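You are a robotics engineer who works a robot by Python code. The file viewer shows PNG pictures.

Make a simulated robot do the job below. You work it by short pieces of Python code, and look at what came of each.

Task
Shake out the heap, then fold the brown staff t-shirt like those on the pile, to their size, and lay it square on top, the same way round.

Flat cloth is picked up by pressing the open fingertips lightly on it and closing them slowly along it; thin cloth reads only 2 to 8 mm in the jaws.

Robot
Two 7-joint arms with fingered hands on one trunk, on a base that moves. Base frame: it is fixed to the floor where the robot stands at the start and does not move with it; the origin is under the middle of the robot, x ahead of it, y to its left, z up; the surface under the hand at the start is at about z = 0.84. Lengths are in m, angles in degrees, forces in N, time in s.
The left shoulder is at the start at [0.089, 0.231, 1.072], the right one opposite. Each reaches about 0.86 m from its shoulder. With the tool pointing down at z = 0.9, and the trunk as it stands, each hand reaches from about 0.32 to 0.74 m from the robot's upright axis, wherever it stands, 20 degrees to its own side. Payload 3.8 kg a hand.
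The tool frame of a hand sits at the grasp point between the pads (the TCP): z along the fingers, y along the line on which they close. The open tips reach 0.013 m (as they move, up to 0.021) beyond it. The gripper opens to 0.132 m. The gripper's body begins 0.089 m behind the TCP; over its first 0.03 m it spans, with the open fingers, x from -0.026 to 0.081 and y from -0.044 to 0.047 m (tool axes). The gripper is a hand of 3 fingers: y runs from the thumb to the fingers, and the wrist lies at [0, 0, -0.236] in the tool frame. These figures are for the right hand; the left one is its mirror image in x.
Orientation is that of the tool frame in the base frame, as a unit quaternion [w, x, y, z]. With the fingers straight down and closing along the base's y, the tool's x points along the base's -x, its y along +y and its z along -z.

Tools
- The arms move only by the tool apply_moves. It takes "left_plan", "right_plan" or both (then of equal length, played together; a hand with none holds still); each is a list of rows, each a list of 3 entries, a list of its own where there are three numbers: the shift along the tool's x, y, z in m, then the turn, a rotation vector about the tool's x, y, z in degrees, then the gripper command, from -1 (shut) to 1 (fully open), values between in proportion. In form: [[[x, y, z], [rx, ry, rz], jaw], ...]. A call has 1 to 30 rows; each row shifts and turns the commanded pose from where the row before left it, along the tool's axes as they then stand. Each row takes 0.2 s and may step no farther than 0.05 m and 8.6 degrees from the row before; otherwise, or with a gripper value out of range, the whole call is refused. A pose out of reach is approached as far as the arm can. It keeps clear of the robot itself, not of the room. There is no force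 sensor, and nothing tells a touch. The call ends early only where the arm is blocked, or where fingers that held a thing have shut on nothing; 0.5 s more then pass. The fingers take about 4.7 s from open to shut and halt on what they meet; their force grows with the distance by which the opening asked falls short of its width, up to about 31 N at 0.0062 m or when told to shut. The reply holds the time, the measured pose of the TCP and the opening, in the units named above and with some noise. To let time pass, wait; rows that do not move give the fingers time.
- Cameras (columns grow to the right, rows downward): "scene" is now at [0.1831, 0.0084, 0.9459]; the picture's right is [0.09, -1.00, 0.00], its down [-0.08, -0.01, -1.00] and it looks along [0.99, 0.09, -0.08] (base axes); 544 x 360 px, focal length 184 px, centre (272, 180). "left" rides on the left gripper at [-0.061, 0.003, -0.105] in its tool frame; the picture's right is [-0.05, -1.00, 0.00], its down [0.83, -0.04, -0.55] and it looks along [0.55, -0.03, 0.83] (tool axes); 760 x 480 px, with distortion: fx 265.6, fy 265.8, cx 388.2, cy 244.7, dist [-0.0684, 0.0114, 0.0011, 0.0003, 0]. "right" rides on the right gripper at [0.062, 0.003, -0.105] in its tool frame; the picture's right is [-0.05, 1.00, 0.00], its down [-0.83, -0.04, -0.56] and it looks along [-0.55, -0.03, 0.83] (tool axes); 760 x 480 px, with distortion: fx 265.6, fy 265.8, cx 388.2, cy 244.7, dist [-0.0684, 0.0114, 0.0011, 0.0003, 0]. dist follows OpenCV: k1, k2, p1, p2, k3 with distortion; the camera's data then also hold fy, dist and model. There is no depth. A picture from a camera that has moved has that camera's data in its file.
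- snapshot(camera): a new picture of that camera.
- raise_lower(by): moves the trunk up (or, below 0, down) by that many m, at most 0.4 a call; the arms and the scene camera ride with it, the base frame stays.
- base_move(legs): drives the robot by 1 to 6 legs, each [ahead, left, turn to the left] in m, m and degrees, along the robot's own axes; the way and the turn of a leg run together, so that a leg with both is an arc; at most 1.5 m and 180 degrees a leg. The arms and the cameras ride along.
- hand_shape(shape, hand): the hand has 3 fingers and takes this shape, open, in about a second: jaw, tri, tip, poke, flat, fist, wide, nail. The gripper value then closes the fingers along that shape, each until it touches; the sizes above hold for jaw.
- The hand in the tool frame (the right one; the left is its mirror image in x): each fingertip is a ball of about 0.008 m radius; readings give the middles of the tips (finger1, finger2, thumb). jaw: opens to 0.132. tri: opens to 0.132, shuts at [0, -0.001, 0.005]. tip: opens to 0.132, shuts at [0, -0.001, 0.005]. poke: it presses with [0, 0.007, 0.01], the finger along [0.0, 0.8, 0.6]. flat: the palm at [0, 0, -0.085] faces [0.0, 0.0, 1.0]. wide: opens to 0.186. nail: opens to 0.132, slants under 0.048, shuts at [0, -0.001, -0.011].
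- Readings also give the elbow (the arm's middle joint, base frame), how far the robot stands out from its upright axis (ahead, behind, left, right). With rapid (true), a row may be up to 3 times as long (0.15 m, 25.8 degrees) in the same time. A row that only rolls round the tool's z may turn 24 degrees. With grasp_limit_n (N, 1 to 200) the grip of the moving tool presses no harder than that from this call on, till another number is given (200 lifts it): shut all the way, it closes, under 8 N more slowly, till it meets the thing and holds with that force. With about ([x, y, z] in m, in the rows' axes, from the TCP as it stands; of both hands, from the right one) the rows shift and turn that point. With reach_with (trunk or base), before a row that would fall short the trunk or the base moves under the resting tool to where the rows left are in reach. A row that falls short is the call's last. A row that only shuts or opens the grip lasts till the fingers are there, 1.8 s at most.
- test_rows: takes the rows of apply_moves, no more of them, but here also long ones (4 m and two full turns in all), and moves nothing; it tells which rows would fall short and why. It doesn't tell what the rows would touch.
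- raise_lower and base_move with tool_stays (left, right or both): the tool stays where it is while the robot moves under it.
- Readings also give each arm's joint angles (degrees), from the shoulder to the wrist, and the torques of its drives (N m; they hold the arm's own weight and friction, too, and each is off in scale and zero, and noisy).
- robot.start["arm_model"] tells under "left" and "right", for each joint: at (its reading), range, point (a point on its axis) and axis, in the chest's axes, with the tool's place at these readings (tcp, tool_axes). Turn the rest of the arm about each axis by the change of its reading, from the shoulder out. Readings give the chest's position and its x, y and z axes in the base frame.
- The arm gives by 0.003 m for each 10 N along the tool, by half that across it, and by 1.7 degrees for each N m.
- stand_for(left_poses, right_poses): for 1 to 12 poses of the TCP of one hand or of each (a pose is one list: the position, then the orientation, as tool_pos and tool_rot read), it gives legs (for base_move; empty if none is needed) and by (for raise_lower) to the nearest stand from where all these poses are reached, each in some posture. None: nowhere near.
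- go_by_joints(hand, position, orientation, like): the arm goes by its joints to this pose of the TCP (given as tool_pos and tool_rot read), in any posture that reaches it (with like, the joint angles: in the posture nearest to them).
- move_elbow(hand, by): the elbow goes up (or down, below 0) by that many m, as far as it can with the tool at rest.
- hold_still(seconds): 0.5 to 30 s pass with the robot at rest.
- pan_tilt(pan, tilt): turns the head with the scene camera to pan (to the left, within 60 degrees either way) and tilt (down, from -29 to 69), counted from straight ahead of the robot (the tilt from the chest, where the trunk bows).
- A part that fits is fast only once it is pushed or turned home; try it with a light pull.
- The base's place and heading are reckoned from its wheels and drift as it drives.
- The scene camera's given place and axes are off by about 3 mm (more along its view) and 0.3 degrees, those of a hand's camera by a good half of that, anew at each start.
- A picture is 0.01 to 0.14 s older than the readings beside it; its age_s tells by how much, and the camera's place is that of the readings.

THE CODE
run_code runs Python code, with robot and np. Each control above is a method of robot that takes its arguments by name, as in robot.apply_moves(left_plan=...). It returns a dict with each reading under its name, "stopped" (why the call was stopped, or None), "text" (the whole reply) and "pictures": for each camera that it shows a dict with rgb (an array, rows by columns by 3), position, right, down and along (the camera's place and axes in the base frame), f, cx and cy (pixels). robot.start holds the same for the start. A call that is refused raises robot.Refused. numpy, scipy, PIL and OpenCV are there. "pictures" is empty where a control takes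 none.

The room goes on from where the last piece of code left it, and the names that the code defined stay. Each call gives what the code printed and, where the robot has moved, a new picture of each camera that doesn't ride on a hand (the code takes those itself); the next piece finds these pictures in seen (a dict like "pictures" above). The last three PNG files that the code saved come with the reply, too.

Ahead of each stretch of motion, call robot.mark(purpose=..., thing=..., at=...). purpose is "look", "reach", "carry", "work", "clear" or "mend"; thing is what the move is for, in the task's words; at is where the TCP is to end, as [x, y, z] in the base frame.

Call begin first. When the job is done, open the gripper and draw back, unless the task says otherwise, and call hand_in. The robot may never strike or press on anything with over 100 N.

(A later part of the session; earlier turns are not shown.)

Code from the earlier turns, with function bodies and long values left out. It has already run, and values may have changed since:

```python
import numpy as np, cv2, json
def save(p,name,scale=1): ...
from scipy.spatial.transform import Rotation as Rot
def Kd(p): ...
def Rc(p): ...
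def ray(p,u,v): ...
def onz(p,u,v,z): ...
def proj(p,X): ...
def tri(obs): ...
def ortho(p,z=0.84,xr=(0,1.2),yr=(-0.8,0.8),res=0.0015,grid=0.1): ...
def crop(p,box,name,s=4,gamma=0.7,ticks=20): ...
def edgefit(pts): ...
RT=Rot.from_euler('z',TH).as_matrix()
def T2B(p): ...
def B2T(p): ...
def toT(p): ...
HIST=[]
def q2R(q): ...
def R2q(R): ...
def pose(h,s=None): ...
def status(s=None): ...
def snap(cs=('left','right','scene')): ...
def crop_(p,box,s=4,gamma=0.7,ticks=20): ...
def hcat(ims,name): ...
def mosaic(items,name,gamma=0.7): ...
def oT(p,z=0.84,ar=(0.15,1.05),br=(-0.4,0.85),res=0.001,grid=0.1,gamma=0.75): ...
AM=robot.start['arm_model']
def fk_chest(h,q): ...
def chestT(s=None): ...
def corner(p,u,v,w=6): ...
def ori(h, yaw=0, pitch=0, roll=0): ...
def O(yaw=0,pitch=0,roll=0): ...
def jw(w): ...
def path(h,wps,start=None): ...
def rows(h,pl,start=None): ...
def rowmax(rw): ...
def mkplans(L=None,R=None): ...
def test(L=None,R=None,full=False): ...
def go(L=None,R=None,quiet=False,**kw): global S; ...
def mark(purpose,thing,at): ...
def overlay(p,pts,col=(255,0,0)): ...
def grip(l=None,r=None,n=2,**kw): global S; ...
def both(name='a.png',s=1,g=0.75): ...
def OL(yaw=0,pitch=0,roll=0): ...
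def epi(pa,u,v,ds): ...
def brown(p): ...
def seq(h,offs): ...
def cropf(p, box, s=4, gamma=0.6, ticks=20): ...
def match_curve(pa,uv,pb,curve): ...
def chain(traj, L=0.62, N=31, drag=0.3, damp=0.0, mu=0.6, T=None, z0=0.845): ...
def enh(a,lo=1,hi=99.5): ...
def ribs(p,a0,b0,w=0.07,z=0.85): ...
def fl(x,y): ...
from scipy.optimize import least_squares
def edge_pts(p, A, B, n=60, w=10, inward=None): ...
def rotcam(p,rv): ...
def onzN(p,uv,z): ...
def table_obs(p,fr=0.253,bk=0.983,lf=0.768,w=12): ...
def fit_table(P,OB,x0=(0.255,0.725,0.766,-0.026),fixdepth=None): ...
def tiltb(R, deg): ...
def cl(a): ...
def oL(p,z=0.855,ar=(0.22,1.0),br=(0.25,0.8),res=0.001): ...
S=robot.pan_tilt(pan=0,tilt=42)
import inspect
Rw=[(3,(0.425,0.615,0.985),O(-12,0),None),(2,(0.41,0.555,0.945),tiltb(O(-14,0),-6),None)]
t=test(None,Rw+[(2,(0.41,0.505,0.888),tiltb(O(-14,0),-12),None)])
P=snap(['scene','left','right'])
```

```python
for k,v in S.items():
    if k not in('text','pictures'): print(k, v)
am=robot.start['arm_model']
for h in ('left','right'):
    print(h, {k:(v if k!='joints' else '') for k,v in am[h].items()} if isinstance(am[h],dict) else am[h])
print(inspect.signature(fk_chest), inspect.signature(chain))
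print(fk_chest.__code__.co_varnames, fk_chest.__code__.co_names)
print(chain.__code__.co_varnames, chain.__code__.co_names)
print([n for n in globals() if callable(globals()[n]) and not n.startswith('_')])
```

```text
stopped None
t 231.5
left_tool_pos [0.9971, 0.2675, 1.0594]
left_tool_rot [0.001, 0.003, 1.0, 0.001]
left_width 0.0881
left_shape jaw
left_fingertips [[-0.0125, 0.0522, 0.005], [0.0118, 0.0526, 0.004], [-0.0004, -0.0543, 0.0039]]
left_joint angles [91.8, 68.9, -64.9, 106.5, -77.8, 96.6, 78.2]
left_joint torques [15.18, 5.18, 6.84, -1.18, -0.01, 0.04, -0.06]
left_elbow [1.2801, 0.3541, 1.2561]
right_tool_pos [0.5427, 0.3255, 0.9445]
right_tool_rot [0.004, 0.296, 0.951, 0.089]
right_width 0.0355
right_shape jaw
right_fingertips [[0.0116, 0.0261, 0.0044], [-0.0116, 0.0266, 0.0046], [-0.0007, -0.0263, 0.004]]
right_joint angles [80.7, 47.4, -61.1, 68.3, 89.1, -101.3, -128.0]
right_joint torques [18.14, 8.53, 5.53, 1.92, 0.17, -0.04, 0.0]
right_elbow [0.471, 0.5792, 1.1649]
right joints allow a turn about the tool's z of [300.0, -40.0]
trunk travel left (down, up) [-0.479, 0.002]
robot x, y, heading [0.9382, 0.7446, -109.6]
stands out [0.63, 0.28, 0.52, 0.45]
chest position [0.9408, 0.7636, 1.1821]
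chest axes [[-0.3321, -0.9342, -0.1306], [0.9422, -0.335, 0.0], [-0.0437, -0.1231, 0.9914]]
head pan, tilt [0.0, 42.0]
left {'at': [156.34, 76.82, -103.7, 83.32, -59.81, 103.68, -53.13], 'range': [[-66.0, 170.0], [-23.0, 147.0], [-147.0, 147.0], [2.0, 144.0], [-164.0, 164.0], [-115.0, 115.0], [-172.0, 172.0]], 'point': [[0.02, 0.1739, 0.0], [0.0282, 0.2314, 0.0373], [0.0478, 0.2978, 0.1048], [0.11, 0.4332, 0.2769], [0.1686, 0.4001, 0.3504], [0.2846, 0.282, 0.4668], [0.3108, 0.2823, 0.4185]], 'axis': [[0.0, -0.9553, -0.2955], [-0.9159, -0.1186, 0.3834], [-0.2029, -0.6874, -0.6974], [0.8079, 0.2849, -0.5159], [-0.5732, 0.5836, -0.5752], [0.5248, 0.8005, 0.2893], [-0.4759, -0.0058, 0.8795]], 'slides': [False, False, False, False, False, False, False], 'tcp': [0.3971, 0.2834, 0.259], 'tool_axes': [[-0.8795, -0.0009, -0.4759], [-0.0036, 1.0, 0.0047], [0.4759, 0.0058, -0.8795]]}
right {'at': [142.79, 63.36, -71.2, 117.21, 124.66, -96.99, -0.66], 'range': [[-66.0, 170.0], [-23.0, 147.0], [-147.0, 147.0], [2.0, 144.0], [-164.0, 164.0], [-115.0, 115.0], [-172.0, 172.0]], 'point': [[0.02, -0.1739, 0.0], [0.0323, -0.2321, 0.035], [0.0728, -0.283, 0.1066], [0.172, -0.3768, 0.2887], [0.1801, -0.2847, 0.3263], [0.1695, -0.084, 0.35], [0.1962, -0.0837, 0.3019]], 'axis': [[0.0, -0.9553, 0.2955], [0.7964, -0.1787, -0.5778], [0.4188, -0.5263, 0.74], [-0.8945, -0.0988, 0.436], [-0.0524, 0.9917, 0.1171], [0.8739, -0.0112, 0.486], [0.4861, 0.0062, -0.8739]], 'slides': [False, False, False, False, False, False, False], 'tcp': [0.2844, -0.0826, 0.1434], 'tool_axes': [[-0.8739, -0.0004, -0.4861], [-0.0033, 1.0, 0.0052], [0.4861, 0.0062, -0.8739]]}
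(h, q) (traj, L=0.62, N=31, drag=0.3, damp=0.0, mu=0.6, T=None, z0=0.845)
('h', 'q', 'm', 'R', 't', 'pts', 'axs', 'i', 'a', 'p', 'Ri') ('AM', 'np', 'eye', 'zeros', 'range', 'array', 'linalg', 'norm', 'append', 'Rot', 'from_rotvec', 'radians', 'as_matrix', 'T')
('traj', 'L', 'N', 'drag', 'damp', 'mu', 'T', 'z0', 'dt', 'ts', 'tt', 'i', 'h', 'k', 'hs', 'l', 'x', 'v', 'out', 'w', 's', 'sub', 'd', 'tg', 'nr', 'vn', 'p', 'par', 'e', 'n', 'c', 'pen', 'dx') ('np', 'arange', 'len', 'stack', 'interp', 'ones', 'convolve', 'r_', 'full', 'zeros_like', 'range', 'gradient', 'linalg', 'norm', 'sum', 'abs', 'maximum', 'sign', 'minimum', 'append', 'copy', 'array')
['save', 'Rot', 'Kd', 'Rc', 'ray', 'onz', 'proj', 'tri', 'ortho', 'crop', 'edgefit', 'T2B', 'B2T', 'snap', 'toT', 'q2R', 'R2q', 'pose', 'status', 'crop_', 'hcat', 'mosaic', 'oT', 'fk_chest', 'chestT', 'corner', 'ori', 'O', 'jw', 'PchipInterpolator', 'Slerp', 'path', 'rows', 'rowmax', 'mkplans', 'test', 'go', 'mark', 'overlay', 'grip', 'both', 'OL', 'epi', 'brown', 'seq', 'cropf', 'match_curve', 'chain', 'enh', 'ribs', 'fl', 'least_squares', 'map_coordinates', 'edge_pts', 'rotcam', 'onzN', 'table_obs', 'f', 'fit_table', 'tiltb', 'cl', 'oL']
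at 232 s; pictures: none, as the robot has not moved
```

```python
r=fk_chest('right',S['right_joint angles']); print([np.round(x,3) for x in r] if isinstance(r,tuple) else r)
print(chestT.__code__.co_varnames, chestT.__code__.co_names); print(chestT(S) if chestT.__code__.co_argcount else chestT())
print(type(HIST), len(HIST), type(HIST[-1]), HIST[-1].keys() if isinstance(HIST[-1],dict) else [type(x) for x in HIST[-1]])
print(P['scene'].keys())
print(robot.start['chest position'],robot.start['chest axes'],robot.start['trunk travel left (down, up)'])
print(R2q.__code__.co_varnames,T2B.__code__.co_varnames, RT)
for c in P: print(c,np.round(P[c]['position'],3))
```

```text
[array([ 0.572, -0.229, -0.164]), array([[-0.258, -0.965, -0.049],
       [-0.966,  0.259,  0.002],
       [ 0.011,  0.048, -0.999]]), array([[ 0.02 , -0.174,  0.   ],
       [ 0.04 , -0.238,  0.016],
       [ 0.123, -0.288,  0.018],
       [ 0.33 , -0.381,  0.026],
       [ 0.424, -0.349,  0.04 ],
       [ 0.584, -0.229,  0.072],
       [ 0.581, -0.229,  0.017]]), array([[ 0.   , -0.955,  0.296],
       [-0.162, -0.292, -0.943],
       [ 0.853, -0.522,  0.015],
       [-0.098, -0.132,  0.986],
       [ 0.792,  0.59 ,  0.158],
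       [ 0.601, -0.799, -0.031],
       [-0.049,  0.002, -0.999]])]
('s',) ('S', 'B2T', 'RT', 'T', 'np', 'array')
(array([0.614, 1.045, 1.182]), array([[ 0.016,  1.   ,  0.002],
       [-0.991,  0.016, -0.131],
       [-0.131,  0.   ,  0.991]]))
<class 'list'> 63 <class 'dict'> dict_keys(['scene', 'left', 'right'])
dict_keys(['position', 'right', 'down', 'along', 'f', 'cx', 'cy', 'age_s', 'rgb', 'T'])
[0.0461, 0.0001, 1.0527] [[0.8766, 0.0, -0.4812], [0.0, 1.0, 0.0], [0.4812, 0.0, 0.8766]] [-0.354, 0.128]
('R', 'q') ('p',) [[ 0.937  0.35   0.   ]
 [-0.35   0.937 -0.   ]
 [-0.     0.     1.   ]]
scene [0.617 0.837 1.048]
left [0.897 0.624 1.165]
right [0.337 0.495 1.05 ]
at 232 s; pictures: none, as the robot has not moved
```

```python
RNG=np.array(AM['left']['range'])
def chest_for(base,hd,dn):
    s=dn/0.127
    ah=-0.019+s*0.065; z=1.182-s*0.129; tl=np.radians(7.5+s*21.3)
    c,sn=np.cos(np.radians(hd)),np.sin(np.radians(hd))
    Rz=np.array([[c,-sn,0],[sn,c,0],[0,0,1]]); Ry=Rot.from_rotvec([0,tl,0]).as_matrix()
    return np.array([base[0]+c*ah,base[1]+sn*ah,z]), Rz@Ry
cp,cR=chestT(S)
print(np.round(chest_for((0.618,1.026),-89.1,0)[1],3), np.round(cR,3))
r=fk_chest('right',S['right_joint angles'])
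c0,R0=chest_for((0.618,1.026),-89.1,0)
print(c0+R0@r[0], np.round(R0@r[1],2), np.round(R0@r[1].T,2), pose('right'))
```

```text
[[ 0.016  1.     0.002]
 [-0.991  0.016 -0.131]
 [-0.131  0.     0.991]] [[ 0.016  1.     0.002]
 [-0.991  0.016 -0.131]
 [-0.131  0.     0.991]]
[0.397 0.496 0.944] [[-0.97  0.24 -0.  ]
 [ 0.24  0.95  0.18]
 [ 0.04  0.17 -0.98]] [[-0.97  0.24  0.05]
 [ 0.25  0.96  0.12]
 [-0.02  0.13 -0.99]] (array([0.394, 0.495, 0.945]), array([[-0.97 ,  0.243, -0.002],
       [ 0.239,  0.955,  0.177],
       [ 0.045,  0.172, -0.984]]))
at 232 s; pictures: none, as the robot has not moved
```

```python
def ik(h,p,R,base,hd,dn,q0):
    c,Rc_=chest_for(base,hd,dn)
    pl=Rc_.T@(np.array(p)-c); Rl=Rc_.T@R
    mid=RNG.mean(1); half=(RNG[:,1]-RNG[:,0])/2
    def res(q):
        t,Rq,pts,ax=fk_chest(h,q)
        e=Rot.from_matrix(Rl.T@Rq).as_rotvec()
        return np.r_[(t-pl)*1000,np.degrees(e)*3,0.01*(q-q0),1.0*((q-mid)/half)**4]
    s=least_squares(res,np.clip(q0,RNG[:,0]+3.1,RNG[:,1]-3.1),bounds=(RNG[:,0]+3,RNG[:,1]-3))
    t,Rq,pts,ax=fk_chest(h,s.x)
    return s.x,np.linalg.norm(s.fun[:3]),np.linalg.norm(s.fun[3:6])/3,(Rc_@pts.T).T+c
def segd(A,B):
    ta=np.linspace(0,1,12)
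    PA=np.vstack([A[i]+np.outer(ta,A[i+1]-A[i]) for i in range(len(A)-1)])
    PB=np.vstack([B[i]+np.outer(ta,B[i+1]-B[i]) for i in range(len(B)-1)])
    return np.linalg.norm(PA[:,None]-PB[None],axis=2).min()
def evalp(steps,ql=None,qr=None):
    ql=np.array(S['left_joint angles']) if ql is None else ql; qr=np.array(S['right_joint angles']) if qr is None else qr
    for name,base,hd,dn,pl,Rl,pr,Rr in steps:
        ql,el,al,PL=ik('left',pl,Rl,base,hd,dn,ql); qr,er,ar,PR=ik('right',pr,Rr,base,hd,dn,qr)
        d=segd(np.vstack([PL[3],PL[5],pl]),np.vstack([PR[3],PR[5],pr]))
        print(f'{name:8s} L {np.round(ql).astype(int)} e{el:.0f}/{al:.0f} | R {np.round(qr).astype(int)} e{er:.0f}/{ar:.0f} | gap {d:.2f} elbz {PL[3][2]:.2f} {PR[3][2]:.2f}')
    return ql,qr
for hd in (-50,-62):
  for dn in (0.0,0.127):
    print(hd,dn)
    b0=(0.66,1.026); b1=(0.29,1.026)
    Rr=O(-90); Rl=OL(-90)
    st=[('pinch',b0,hd,dn,(0.905,0.655,0.853),Rl,(0.915,0.465,0.853),Rr),
        ('mid',b0,hd,dn,(0.77,0.645,1.0),Rl,(0.78,0.44,1.0),Rr),
        ('apex',b0,hd,dn,(0.63,0.635,1.12),Rl,(0.63,0.43,1.12),Rr),
        ('apex2',b1,hd,dn,(0.63,0.635,1.12),Rl,(0.63,0.43,1.12),Rr),
        ('mid2',b1,hd,dn,(0.47,0.625,1.02),Rl,(0.47,0.42,1.02),Rr),
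        ('down',b1,hd,dn,(0.315,0.61,0.875),Rl,(0.315,0.41,0.875),Rr),
        ('pinch2',b1,hd,dn,(0.32,0.605,0.853),Rl,(0.32,0.39,0.853),Rr),
        ]
    evalp(st)
```

```text
-50 0.0
pinch    L [ 90  20 -83  78 -94  78 126] e0/0 | R [ 80  32 -68  51  81 -83 -16] e0/0 | gap 0.17 elbz 1.15 1.13
mid      L [114  11 -83  77 -74  81 138] e0/0 | R [ 90  64 -75  82  98 -89 -13] e0/0 | gap 0.19 elbz 1.27 1.24
apex     L [137  -7 -80  49 -54  90 134] e0/0 | R [106  89 -83  92 109 -97 -24] e0/0 | gap 0.18 elbz 1.34 1.31
apex2    L [122  31 -95  61 -58  89 102] e0/0 | R [113  19 -86  11 105 -93 -35] e20/9 | gap 0.16 elbz 1.34 1.28
mid2     L [122  16 -96  72 -60  75 123] e0/0 | R [102  53 -90  63 107 -86 -20] e0/0 | gap 0.19 elbz 1.32 1.27
down     L [112 -13 -97  53 -69  69 133] e0/0 | R [ 83  73 -91  87  98 -68 -21] e0/0 | gap 0.18 elbz 1.21 1.22
pinch2   L [107 -14 -96  49 -74  71 131] e0/0 | R [ 79  69 -88  79  97 -68 -25] e0/0 | gap 0.19 elbz 1.18 1.20
-50 0.127
pinch    L [124  35 -80  98 -82  86 140] e0/0 | R [112  57 -72  82  93 -92   1] e0/0 | gap 0.19 elbz 1.11 1.08
mid      L [147  20 -77  82 -63  91 145] e0/0 | R [ 131   81  -81   93  109 -101   -7] e0/0 | gap 0.20 elbz 1.22 1.17
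apex     L [167  -7 -65  34 -60 110 136] e0/0 | R [ 167   99 -106   92  115 -112  -22] e12/4 | gap 0.18 elbz 1.24 1.20
apex2    L [153  39 -86  63 -58 106 109] e0/0 | R [ 146   27  -92   11  108 -109  -34] e14/6 | gap 0.16 elbz 1.26 1.21
mid2     L [150  27 -84  78 -58  91 133] e0/0 | R [140  69 -94  76 113 -98 -13] e0/0 | gap 0.20 elbz 1.23 1.20
down     L [144   1 -87  71 -66  79 146] e0/0 | R [122  96 -93 105 104 -82 -16] e0/0 | gap 0.19 elbz 1.16 1.14
pinch2   L [141   0 -89  70 -68  77 146] e0/0 | R [117  94 -90 101 102 -80 -19] e0/0 | gap 0.20 elbz 1.14 1.13
-62 0.0
pinch    L [ 85  35 -81  92 -97  79 136] e0/0 | R [ 92   4 -77  11  90 -78 -38] e4/2 | gap 0.13 elbz 1.15 1.14
mid      L [111  24 -84  89 -75  81 148] e0/0 | R [ 101   15  -47    5   65 -105  -53] e24/11 | gap 0.10 elbz 1.28 1.22
apex     L [133   6 -85  63 -54  86 144] e0/0 | R [ 102   69  -75   79  104 -101  -28] e0/0 | gap 0.17 elbz 1.36 1.29
apex2    L [122  49 -97  78 -60  87 112] e0/0 | R [115   9 -84  11 105 -85 -35] e36/16 | gap 0.15 elbz 1.36 1.27
mid2     L [120  31 -99  86 -62  73 133] e0/0 | R [105  28 -88  36 107 -90 -34] e0/0 | gap 0.16 elbz 1.33 1.25
down     L [ 112    1 -102   67  -68   64  144] e0/0 | R [ 87  54 -89  71  98 -73 -28] e0/0 | gap 0.17 elbz 1.23 1.20
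pinch2   L [ 108    0 -102   65  -72   64  143] e0/0 | R [ 84  49 -87  61  97 -73 -33] e0/0 | gap 0.17 elbz 1.21 1.17
-62 0.127
pinch    L [120  51 -79 111 -82  86 149] e0/0 | R [118  36 -73  64  92 -93  -8] e0/0 | gap 0.18 elbz 1.11 1.08
mid      L [146  34 -80  95 -61  89 154] e0/0 | R [134  61 -83  79 110 -99 -13] e0/0 | gap 0.19 elbz 1.23 1.18
apex     L [163  10 -75  55 -53 104 149] e0/0 | R [ 152   79  -93   79  116 -112  -27] e0/0 | gap 0.17 elbz 1.27 1.23
apex2    L [153  57 -88  79 -57 106 119] e0/0 | R [ 148   16  -90   11  110 -100  -34] e31/14 | gap 0.16 elbz 1.26 1.21
mid2     L [149  42 -87  92 -58  90 142] e0/0 | R [141  47 -93  58 115 -98 -22] e0/0 | gap 0.18 elbz 1.24 1.20
down     L [144  15 -93  84 -65  74 156] e0/0 | R [125  76 -93  94 105 -82 -19] e0/0 | gap 0.18 elbz 1.18 1.14
pinch2   L [142  15 -95  84 -66  72 155] e0/0 | R [121  73 -91  89 103 -81 -22] e0/0 | gap 0.19 elbz 1.17 1.13
at 232 s; pictures: none, as the robot has not moved
```

```python
print(np.round(OL(-90),2),np.round(O(-90),2))
for yl in (-90,-270):
  for hd,b0,b1,hd1 in ((-52,(0.62,1.026),(0.35,1.026),-56),):
    dn=0
    print(yl,hd,dn)
    Rr=O(-90); Rl=OL(yl)
    st=[('now',(0.618,1.026),-89,0,(0.84,0.6,1.06),OL(-160),(0.394,0.495,0.945),O(-14)),
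        ('pre',b0,hd,dn,(0.905,0.655,0.95),OL((yl-160+37)/2),(0.8,0.465,0.95),O(-50)),
        ('pinch',b0,hd,dn,(0.905,0.655,0.853),Rl,(0.915,0.465,0.853),Rr),
        ('mid',b0,hd,dn,(0.77,0.645,1.0),Rl,(0.78,0.44,1.0),Rr),
        ('apex',b0,hd,dn,(0.61,0.635,1.14),Rl,(0.62,0.43,1.14),Rr),
        ('apex2',b1,hd1,dn,(0.61,0.635,1.14),Rl,(0.62,0.43,1.14),Rr),
        ('mid2',b1,hd1,dn,(0.47,0.625,1.02),Rl,(0.47,0.42,1.02),Rr),
        ('down',b1,hd1,dn,(0.315,0.61,0.875),Rl,(0.315,0.41,0.875),Rr),
        ('pinch2',b1,hd1,dn,(0.32,0.605,0.853),Rl,(0.32,0.39,0.853),Rr),
        ('lift',b1,hd1,dn,(0.47,0.605,1.05),Rl,(0.47,0.39,1.05),Rr),
        ('lift2',b1,hd1,dn,(0.52,0.68,1.23),OL(yl-20),(0.46,0.47,1.23),O(-110)),
        ('walk',(0.01,0.15),-40,0,(0.60,0.10,1.23),OL(yl-55),(0.42,-0.03,1.23),O(-145)),
        ('over',(0.01,0.15),-40,0,(0.69,0.02,1.23),OL(yl-90),(0.47,0.02,1.23),O(-180)),
        ('half',(0.01,0.15),-40,0,(0.69,-0.13,1.06),OL(yl-90),(0.47,-0.13,1.06),O(-180)),
        ('laid',(0.01,0.15),-40,0,(0.70,-0.28,0.9),OL(yl-90),(0.48,-0.28,0.9),O(-180)),
        ]
    evalp(st)
```

```text
[[ 0. -1.  0.]
 [-1. -0.  0.]
 [ 0.  0. -1.]] [[-0.  1.  0.]
 [ 1.  0.  0.]
 [ 0.  0. -1.]]
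-90 -52 0
now      L [102  71 -79 107 -73  89  77] e0/0 | R [  84   57  -71   83   91  -87 -121] e0/0 | gap 0.46 elbz 1.29 1.20
pre      L [103  31 -88  83 -79  78 106] e0/0 | R [ 91  51 -80  74  96 -84 -50] e0/0 | gap 0.22 elbz 1.24 1.22
pinch    L [ 95  27 -94  79 -85  70 123] e0/0 | R [ 89  14 -80  17  94 -79 -31] e0/0 | gap 0.15 elbz 1.19 1.14
mid      L [116  18 -90  81 -69  77 134] e0/0 | R [ 98  54 -84  72 102 -86 -15] e0/0 | gap 0.19 elbz 1.29 1.25
apex     L [138  -1 -84  53 -51  89 133] e0/0 | R [114  81 -91  85 112 -97 -25] e0/0 | gap 0.17 elbz 1.36 1.33
apex2    L [127  35 -96  73 -55  87 116] e0/0 | R [115  19 -89  11 109 -98 -39] e12/6 | gap 0.14 elbz 1.38 1.29
mid2     L [125  17 -98  77 -57  72 132] e0/0 | R [103  54 -91  67 108 -85 -23] e0/0 | gap 0.18 elbz 1.33 1.27
down     L [113 -16 -98  49 -67  69 138] e0/0 | R [ 84  73 -92  86  99 -68 -27] e0/0 | gap 0.17 elbz 1.20 1.22
pinch2   L [108 -17 -96  46 -73  71 137] e0/0 | R [ 80  69 -88  78  97 -68 -31] e0/0 | gap 0.18 elbz 1.18 1.20
lift     L [123  15 -92  68 -61  80 130] e0/0 | R [104  50 -88  55 107 -90 -31] e0/0 | gap 0.17 elbz 1.32 1.28
lift2    L [137  33 -88  75 -48  95 107] e0/0 | R [ 128   55  -97   61  122 -103   -4] e0/0 | gap 0.21 elbz 1.42 1.39
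walk     L [ 131   72 -104   70  -60  103    8] e0/0 | R [ 137   12  -89   41  130 -102   74] e0/0 | gap 0.22 elbz 1.38 1.38
over     L [119  40 -96  11 -71 109 -54] e9/4 | R [ 138   -7  -86   11  125 -106  101] e10/4 | gap 0.12 elbz 1.34 1.34
half     L [105  26 -91  11 -73  87 -43] e21/10 | R [ 116   -5  -86    5  110 -100   84] e6/2 | gap 0.14 elbz 1.25 1.25
laid     L [ 93  14 -91  11 -76  55 -34] e69/26 | R [ 97   5 -86  11 101 -79  75] e10/4 | gap 0.18 elbz 1.16 1.17
-270 -52 0
now      L [102  71 -79 107 -73  89  77] e0/0 | R [  84   57  -71   83   91  -87 -121] e0/0 | gap 0.46 elbz 1.29 1.20
pre      L [102  31 -86  83 -81  79  16] e0/0 | R [ 91  51 -80  74  96 -84 -50] e0/0 | gap 0.22 elbz 1.24 1.22
pinch    L [ 94  27 -91  79 -88  72 -57] e0/0 | R [ 89  14 -80  17  94 -79 -31] e0/0 | gap 0.15 elbz 1.18 1.14
mid      L [113  18 -86  81 -73  80 -44] e0/0 | R [ 98  54 -84  72 102 -86 -15] e0/0 | gap 0.19 elbz 1.28 1.25
apex     L [136  -2 -80  53 -55  91 -45] e0/0 | R [114  81 -91  85 112 -97 -25] e0/0 | gap 0.17 elbz 1.35 1.33
apex2    L [126  35 -93  73 -57  89 -63] e0/0 | R [115  19 -89  11 109 -98 -39] e12/6 | gap 0.14 elbz 1.37 1.29
mid2     L [121  17 -94  77 -62  75 -46] e0/0 | R [103  54 -91  67 108 -85 -23] e0/0 | gap 0.18 elbz 1.32 1.27
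down     L [111 -16 -94  49 -72  72 -41] e0/0 | R [ 84  73 -92  86  99 -68 -27] e0/0 | gap 0.17 elbz 1.20 1.22
pinch2   L [106 -17 -93  46 -77  72 -42] e0/0 | R [ 80  69 -88  78  97 -68 -31] e0/0 | gap 0.18 elbz 1.17 1.20
lift     L [120  15 -88  68 -65  83 -49] e0/0 | R [104  50 -88  55 107 -90 -31] e0/0 | gap 0.17 elbz 1.31 1.28
lift2    L [136  33 -86  75 -50  96 -72] e0/0 | R [ 128   55  -97   61  122 -103   -4] e0/0 | gap 0.21 elbz 1.42 1.39
walk     L [ 121   72  -86   70  -67  109 -169] e0/0 | R [ 137   12  -89   41  130 -102   74] e0/0 | gap 0.22 elbz 1.36 1.38
over     L [ 110   67  -71   76  -90   99 -169] e52/34 | R [ 138   -7  -86   11  125 -106  101] e10/4 | gap 0.12 elbz 1.32 1.34
half     L [ 107   47  -94   66  -90   71 -169] e41/31 | R [ 116   -5  -86    5  110 -100   84] e6/2 | gap 0.10 elbz 1.29 1.25
laid     L [  97   22 -108   39  -90   44 -169] e67/37 | R [ 97   5 -86  11 101 -79  75] e10/4 | gap 0.14 elbz 1.19 1.17
at 232 s; pictures: none, as the robot has not moved
```

```python
mark('reach','brown staff t-shirt (hem corners)',(0.905,0.56,0.853))
S=robot.base_move(legs=[[0.015,0.039,39]])
status()
S=robot.pan_tilt(pan=-25,tilt=42)
status()
P=snap(['scene','left','right'])
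hcat([oL(P['scene']),oL(P['left']),oL(P['right'])],'o.png')
save(P['scene'],'sc.png',2)
hcat([cropf(P['right'],(0,0,760,480),s=1,gamma=0.6,ticks=40),cropf(P['left'],(0,0,760,480),s=1,gamma=0.6,ticks=40)],'r.png')
```

```text
left [1.1   0.833 1.06 ] z [ 0.  0. -1.] y [-0.85  0.52  0.  ] w 0.0881 j [91.8, 68.9, -64.9, 106.5, -77.8, 96.6, 78.2] elb [1.17 1.12 1.26]
right [0.815 0.473 0.945] z [-0.11  0.14 -0.98] y [-0.4   0.9   0.17] w 0.0355 j [80.7, 47.4, -61.1, 68.3, 89.0, -101.2, -128.0] elb [0.56 0.54 1.16]
t 234.1 base [0.65 1.03] -50.5 chest [0.645 1.04  1.182] trunk [-0.48, 0.002] stopped None
left [1.1   0.833 1.06 ] z [ 0.  0. -1.] y [-0.85  0.52  0.  ] w 0.0881 j [91.8, 68.9, -64.9, 106.5, -77.8, 96.6, 78.2] elb [1.17 1.12 1.26]
right [0.815 0.473 0.944] z [-0.11  0.14 -0.98] y [-0.4   0.9   0.17] w 0.0355 j [80.7, 47.4, -61.1, 68.3, 89.0, -101.2, -128.0] elb [0.56 0.54 1.16]
t 235.4 base [0.65 1.03] -50.5 chest [0.645 1.04  1.182] trunk [-0.48, 0.002] stopped None
at 235 s; pictures: scene, o.png, sc.png, r.png
```

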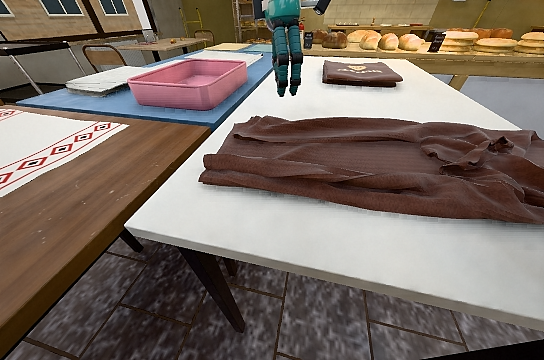

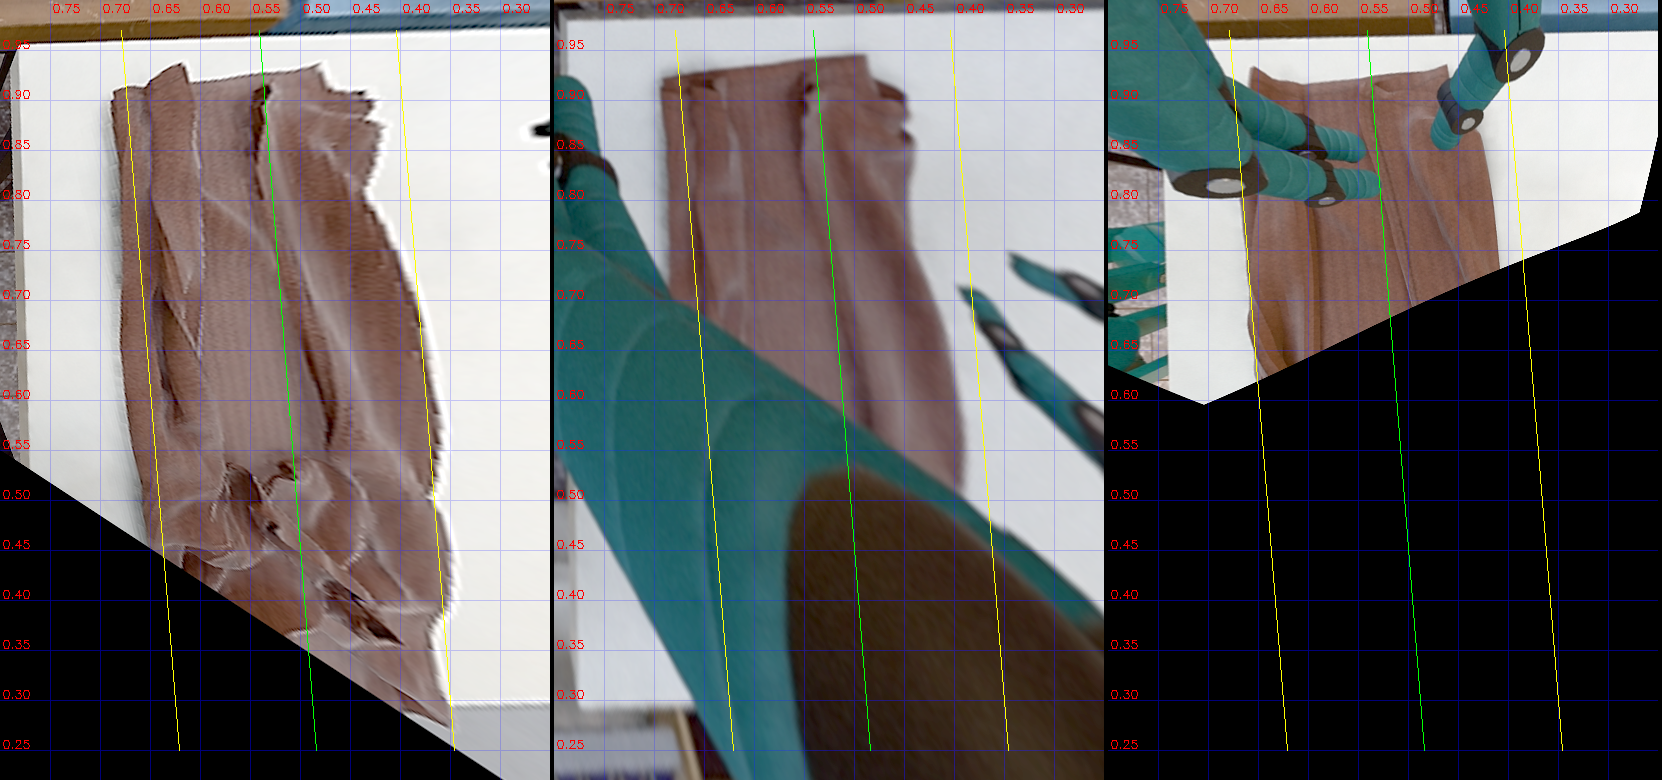

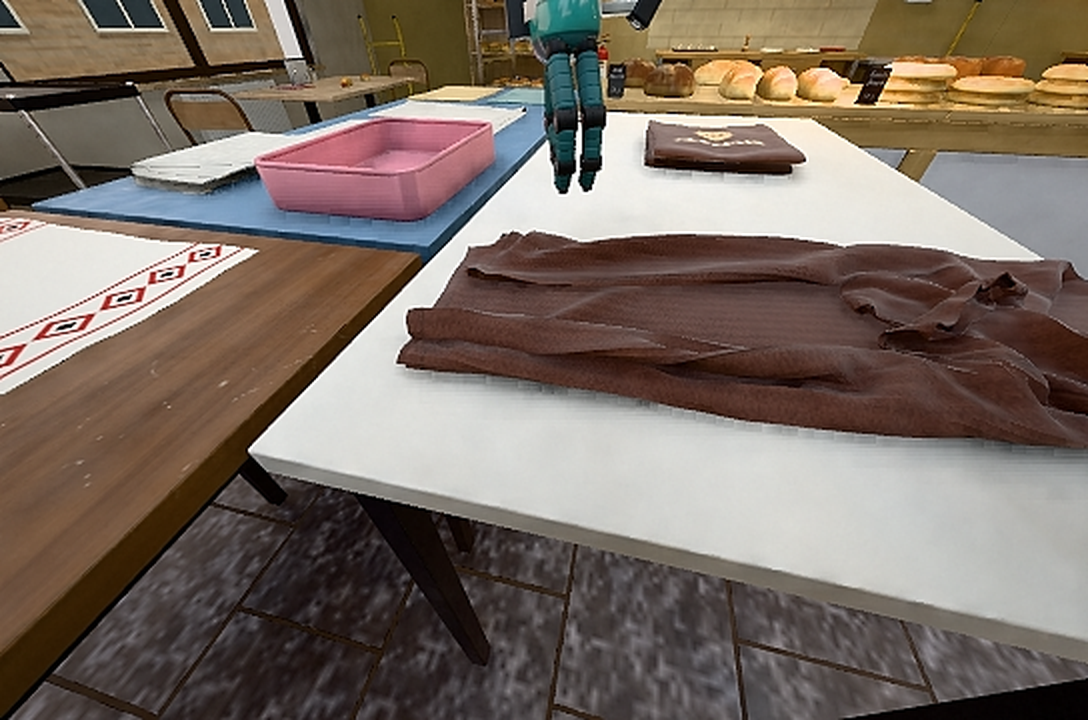

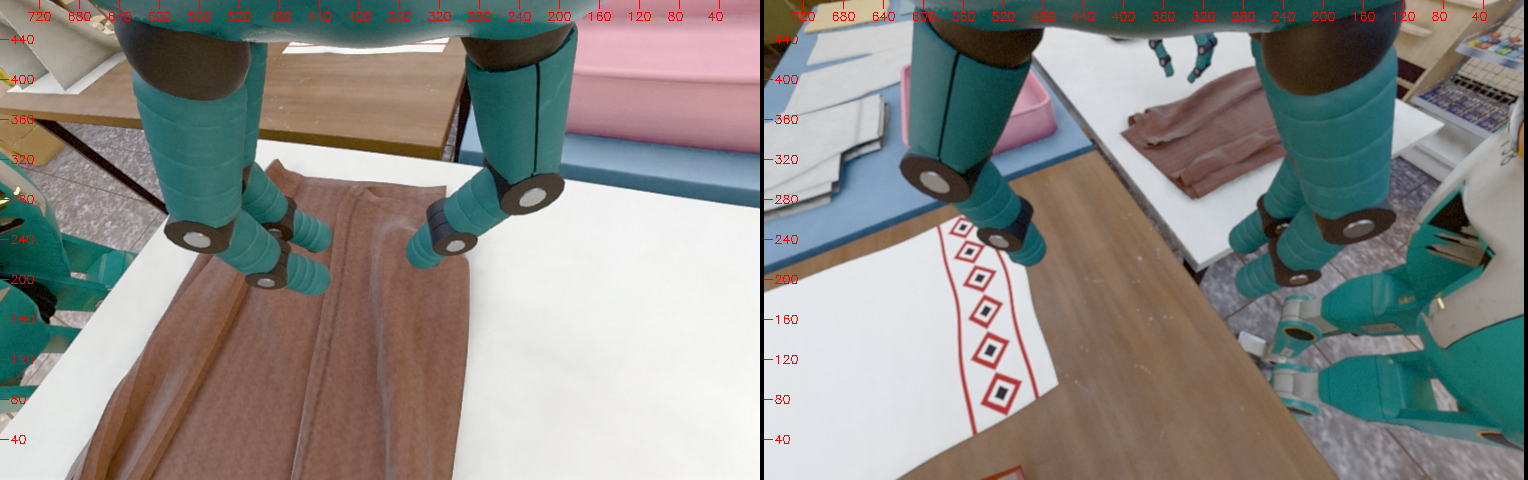

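```python
L=[(14,(0.903,0.663,0.925),OL(-85),jw(0.055))]
Rw=[(14,(0.913,0.468,0.925),O(-85),jw(0.06))]
t=test(L+[(2,(0.903,0.663,0.852),None,None)],Rw+[(2,(0.913,0.468,0.853),None,None)]); print(t['text'])
```

```text
left 16 (np.float64(0.042), np.float64(2.6))
right 16 (np.float64(0.0452), np.float64(7.8))
every row is in reach
left fingertips at the last pose, as now bent (base frame): [[1.031, 0.33, 0.847], [1.024, 0.307, 0.847], [1.13, 0.29, 0.848]]
right fingertips at the last pose, as now bent (base frame): [[1.048, 0.123, 0.848], [1.041, 0.1, 0.848], [0.994, 0.126, 0.849]]
every row is in reach
left fingertips at the last pose, as now bent (base frame): [[1.031, 0.33, 0.847], [1.024, 0.307, 0.847], [1.13, 0.29, 0.848]]
right fingertips at the last pose, as now bent (base frame): [[1.048, 0.123, 0.848], [1.041, 0.1, 0.848], [0.994, 0.126, 0.849]]
at 235 s; pictures: scene
```

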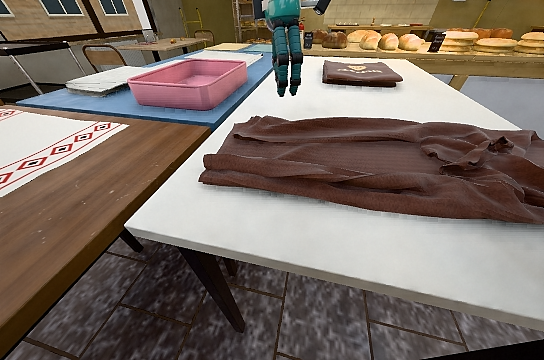

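```python
go(L,Rw)
P=snap(['scene','left','right'])
ar=(0.8,1.0); br=(0.38,0.74)
hcat([oT(P[c],z=0.848,ar=ar,br=br,res=0.0007,grid=0.02) for c in ('scene','left','right')],'o.png')
save(P['scene'],'sc.png',2)
hcat([cropf(P['left'],(130,0,630,400),s=1.6,gamma=0.6,ticks=40),cropf(P['right'],(130,0,630,400),s=1.6,gamma=0.6,ticks=40)],'r.png')
```

```text
left [0.902 0.663 0.925] z [ 0.  0. -1.] y [-1.   -0.09 -0.  ] w 0.055 j [93.1, 24.7, -76.1, 84.4, -91.9, 86.4, 133.9] elb [1.07 0.91 1.18]
right [0.913 0.469 0.925] z [ 0.  0. -1.] y [1.   0.09 0.  ] w 0.0597 j [83.3, 33.8, -59.7, 55.2, 77.8, -93.0, -19.6] elb [0.63 0.57 1.15]
t 238.6 base [0.65 1.03] -50.5 chest [0.645 1.04  1.182] trunk [-0.48, 0.002] stopped None
["left joints allow a turn about the tool's z of: [300.0, -40.0]", "right joints allow a turn about the tool's z of: [190.0, -150.0]"]
at 239 s; pictures: scene, o.png, sc.png, r.png
```

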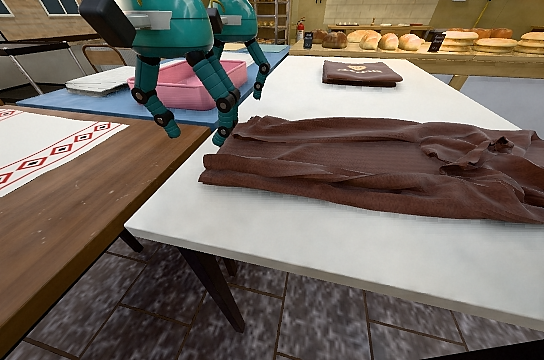

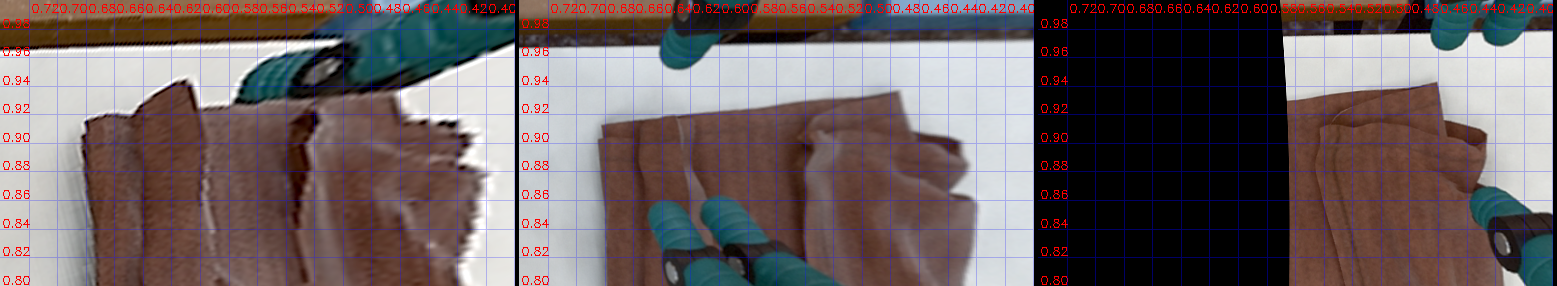

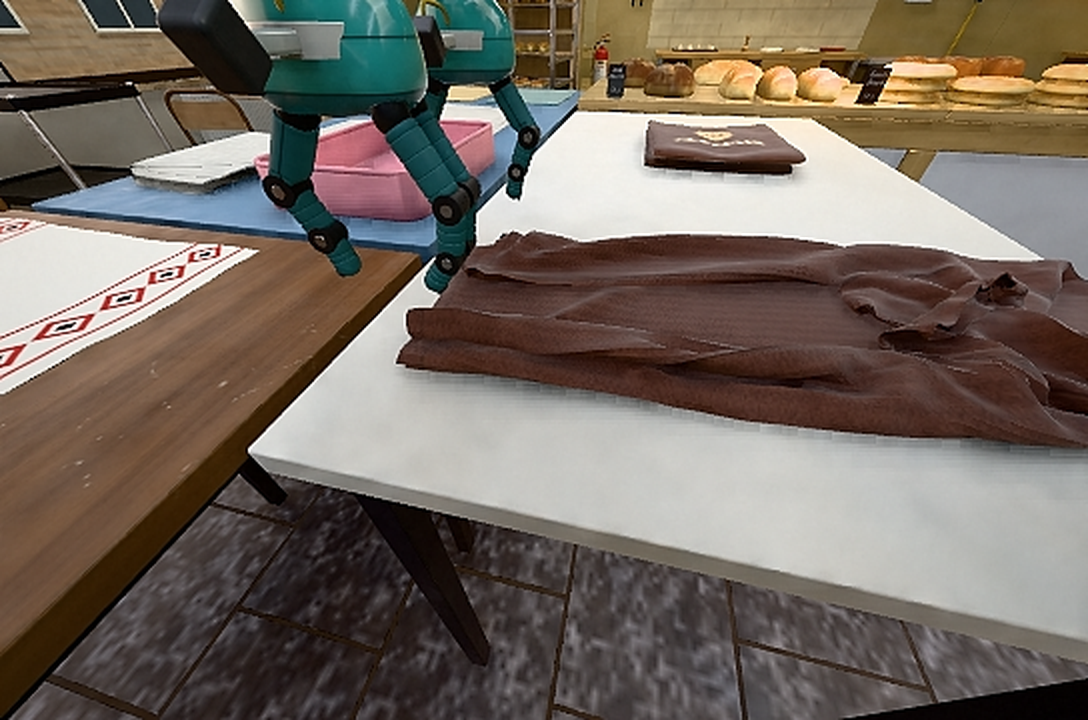

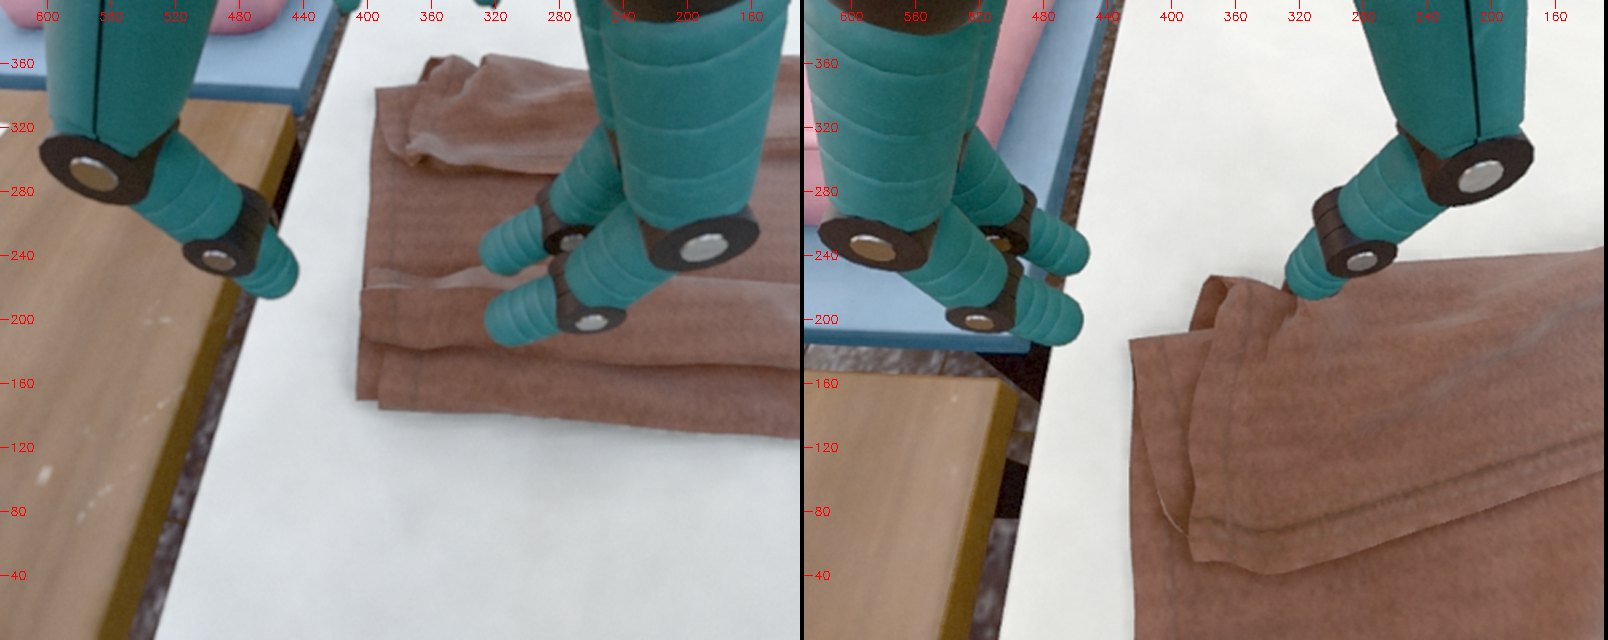

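```python
def cpx(x,y,box=(130,0,630,400),s=1.6): return box[2]-x/s, box[3]-y/s
for n,(x,y),z in [('corner',(357,400),0.842),('flapc',(379,409),0.848),('roll',(364,289),0.865),('roll2',(360,338),0.855),('edge',(600,420),0.848),('hem',(370,200),0.843),('farc',(376,88),0.843),('back',(205,480),0.838)]:
    print('L',n,np.round(onz(P['left'],*cpx(x,y),z),3))
for n,(x,y),z in [('corner',(1129,340),0.843),('hem',(1131,600),0.843),('fl1',(1211,276),0.85),('fl1b',(1190,332),0.843),('fl2',(1232,280),0.858),('fl3',(1192,450),0.858),('flc',(1194,560),0.852),('edge',(1500,255),0.855),('back',(1040,400),0.84)]:
    print('R',n,np.round(onz(P['right'],*cpx(x-804,y),z),3))
print(np.round(tri([(P['left'],*cpx(376,88)),(P['right'],*cpx(1129-804,340))]),3) if True else '')
```

```text
L corner [0.913 0.681 0.842]
L flapc [0.903 0.684 0.848]
L roll [0.916 0.638 0.865]
L roll2 [0.915 0.657 0.855]
L edge [0.811 0.677 0.848]
L hem [0.926 0.57  0.843]
L farc [0.938 0.466 0.843]
L back [0.97  0.721 0.838]
R corner [0.944 0.459 0.843]
R hem [0.933 0.556 0.843]
R fl1 [0.907 0.427 0.85 ]
R fl1b [0.916 0.454 0.843]
R fl2 [0.897 0.434 0.858]
R fl3 [0.913 0.507 0.858]
R flc [0.911 0.542 0.852]
R edge [0.761 0.413 0.855]
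R back [0.981 0.487 0.84 ]
Traceback (most recent call last):
  File "code104", line 6, in <module>
    print(np.round(tri([(P['left'],*cpx(376,88)),(P['right'],*cpx(1129-804,340))]),3) if True else '')
          ~~~~~~~~^^^^^^^^^^^^^^^^^^^^^^^^^^^^^^^^^^^^^^^^^^^^^^^^^^^^^^^^^^^^^^^^^^^
ValueError: setting an array element with a sequence. The requested array has an inhomogeneous shape after 1 dimensions. The detected shape was (2,) + inhomogeneous part.
at 239 s; pictures: none, as the robot has not moved
```

```python
P0=P
print(tri([(P['left'],*cpx(376,88)),(P['right'],*cpx(1129-804,340))]))
go([(2,(0.908,0.662,0.882),None,jw(0.04))],[(2,(0.922,0.466,0.882),None,jw(0.053))])
P=snap(['scene','left','right'])
hcat([cropf(P['left'],(230,60,530,340),s=2.6,gamma=0.6,ticks=20),cropf(P['right'],(230,60,530,340),s=2.6,gamma=0.6,ticks=20)],'r.png')
```

```text
(array([0.943, 0.456, 0.836]), [0.0027135508141275994, 0.0027135508141274273])
left [0.909 0.662 0.882] z [ 0.  0. -1.] y [-1.   -0.09 -0.  ] w 0.0374 j [89.5, 23.6, -78.6, 82.4, -95.1, 82.9, 132.3] elb [1.06 0.91 1.16]
right [0.921 0.466 0.882] z [ 0.  0. -1.] y [1.   0.09 0.  ] w 0.0523 j [82.0, 30.4, -63.2, 49.2, 78.0, -87.6, -22.1] elb [0.64 0.58 1.14]
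t 239.5 base [0.65 1.03] -50.5 chest [0.645 1.04  1.182] trunk [-0.48, 0.002] stopped None
["left joints allow a turn about the tool's z of: [300.0, -40.0]", "right joints allow a turn about the tool's z of: [200.0, -150.0]"]
at 240 s; pictures: scene, r.png
```

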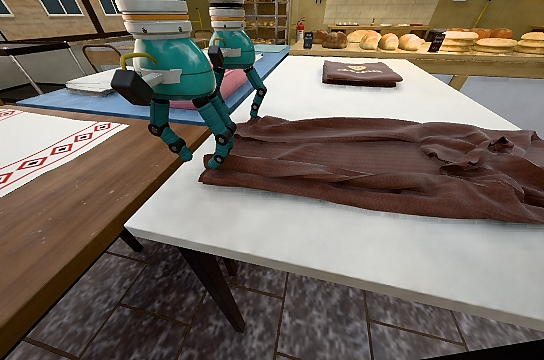

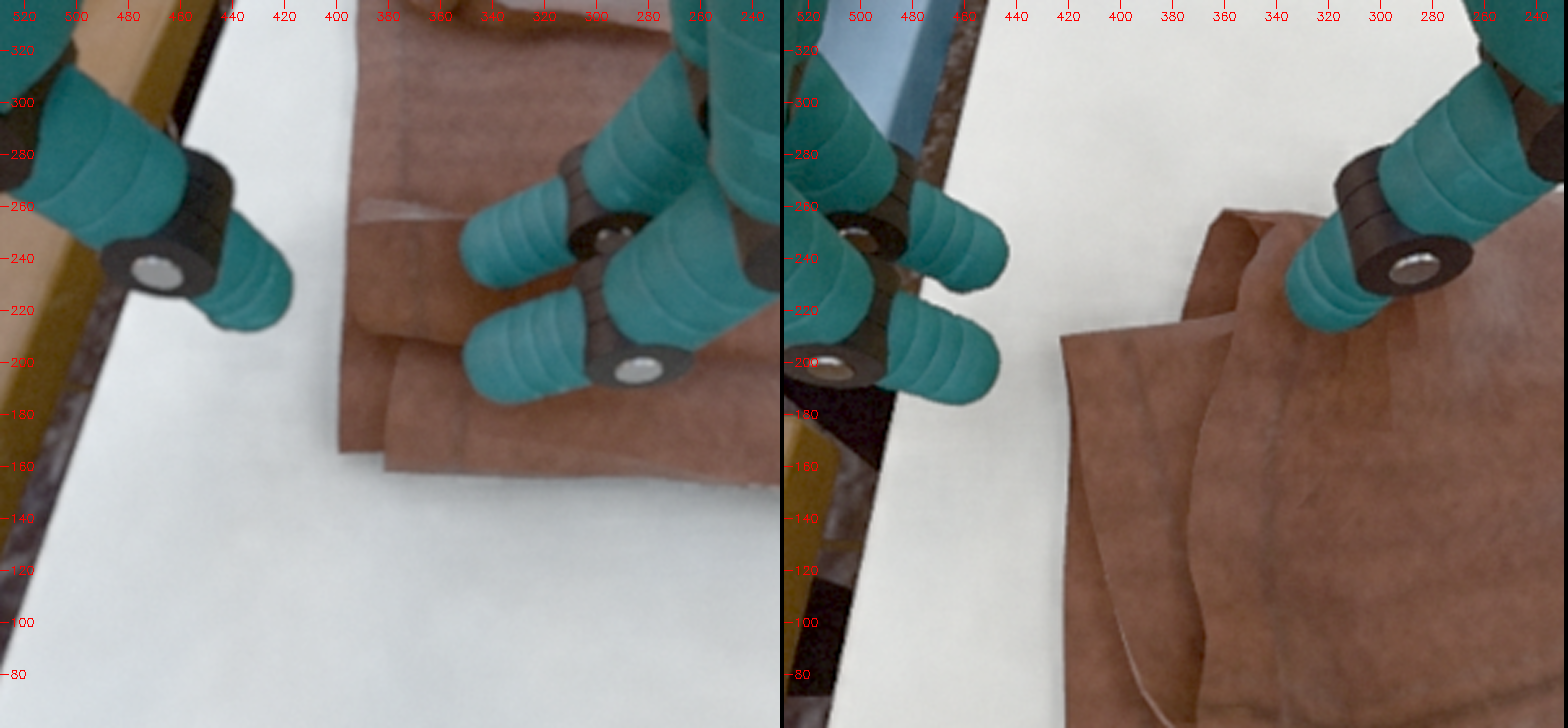

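```python
def cp2(x,y): return cpx(x,y,(230,60,530,340),2.6)
print('L',tri([(P0['left'],*cpx(357,400)),(P['left'],*cp2(338,452))]))
print('R',tri([(P0['right'],*cpx(1129-804,340)),(P['right'],*cp2(1061-784,337))]))
print('Rf',tri([(P0['right'],*cpx(1211-804,276)),(P['right'],*cp2(1223-784,210))]))
```

```text
L (array([0.913, 0.681, 0.843]), [2.3495252294277817e-05, 2.349525229442324e-05])
R (array([0.944, 0.459, 0.844]), [2.095519957090149e-05, 2.0955199570909713e-05])
Rf (array([0.907, 0.429, 0.853]), [0.0002405441422497125, 0.00024054414224979208])
at 240 s; pictures: none, as the robot has not moved
```

```python
go([(2,(0.908,0.663,0.852),None,None)],[(2,(0.923,0.467,0.853),None,None)])
grip(-1,-1,2)
P=snap(['scene','left','right']); Pa=P
mark('work','brown staff t-shirt (hem to collar fold)',(0.325,0.51,0.88))
go([(2,(0.885,0.662,0.90),None,None)],[(2,(0.897,0.465,0.90),None,None)])
print(S['left_fingertips'],S['right_fingertips'])
P=snap(['scene','left','right'])
hcat([cropf(Pa['left'],(230,60,530,340),s=2.6,gamma=0.6,ticks=20),cropf(Pa['right'],(230,60,530,340),s=2.6,gamma=0.6,ticks=20)],'r0.png')
hcat([cropf(P['left'],(130,0,630,400),s=1.6,gamma=0.6,ticks=40),cropf(P['right'],(130,0,630,400),s=1.6,gamma=0.6,ticks=40)],'r.png')
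save(P['scene'],'sc.png',2)
```

```text
left [0.906 0.662 0.856] z [-0.01 -0.   -1.  ] y [-1.   -0.08  0.01] w 0.039 j [87.1, 22.3, -80.1, 80.9, -97.1, 80.4, 131.7] elb [1.06 0.91 1.14]
right [0.922 0.467 0.857] z [-0. -0. -1.] y [ 1.    0.09 -0.  ] w 0.053 j [80.6, 27.7, -63.7, 45.1, 76.6, -85.4, -23.9] elb [0.65 0.59 1.12]
t 240.6 base [0.65 1.03] -50.5 chest [0.644 1.042 1.182] trunk [-0.48, 0.002] stopped None
["left joints allow a turn about the tool's z of: [300.0, -40.0]", "right joints allow a turn about the tool's z of: [200.0, -150.0]"]
left [0.905 0.662 0.855] z [-0. -0. -1.] y [-1.   -0.08  0.  ] w 0.0016 j [87.2, 22.3, -80.1, 81.2, -97.2, 80.5, 132.0] elb [1.06 0.91 1.14]
right [0.923 0.467 0.856] z [-0. -0. -1.] y [ 1.    0.09 -0.  ] w 0.0117 j [80.6, 28.0, -63.6, 45.8, 76.6, -85.3, -23.4] elb [0.65 0.59 1.12]
t 244.0 base [0.65 1.03] -50.5 chest [0.645 1.041 1.182] trunk [-0.48, 0.002] stopped None
left [0.886 0.662 0.897] z [ 0.  0. -1.] y [-1.   -0.09 -0.  ] w 0.0012 j [91.1, 22.1, -77.8, 83.9, -94.4, 84.3, 135.5] elb [1.06 0.91 1.17]
right [0.897 0.464 0.897] z [ 0.  0. -1.] y [1.   0.09 0.  ] w 0.0101 j [80.2, 36.2, -61.2, 58.5, 78.0, -90.0, -19.1] elb [0.61 0.56 1.14]
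t 244.9 base [0.65 1.03] -50.5 chest [0.646 1.04  1.182] trunk [-0.48, 0.002] stopped None
["left joints allow a turn about the tool's z of: [300.0, -50.0]", "right joints allow a turn about the tool's z of: [190.0, -150.0]"]
[[-0.0115, 0.0086, 0.0057], [0.0126, 0.0137, 0.0015], [-0.0007, 0.0004, 0.0017]] [[0.0123, -0.0055, 0.0017], [-0.0121, -0.0054, 0.0014], [-0.0005, -0.0231, 0.0018]]
at 245 s; pictures: scene, r0.png, r.png, sc.png
```

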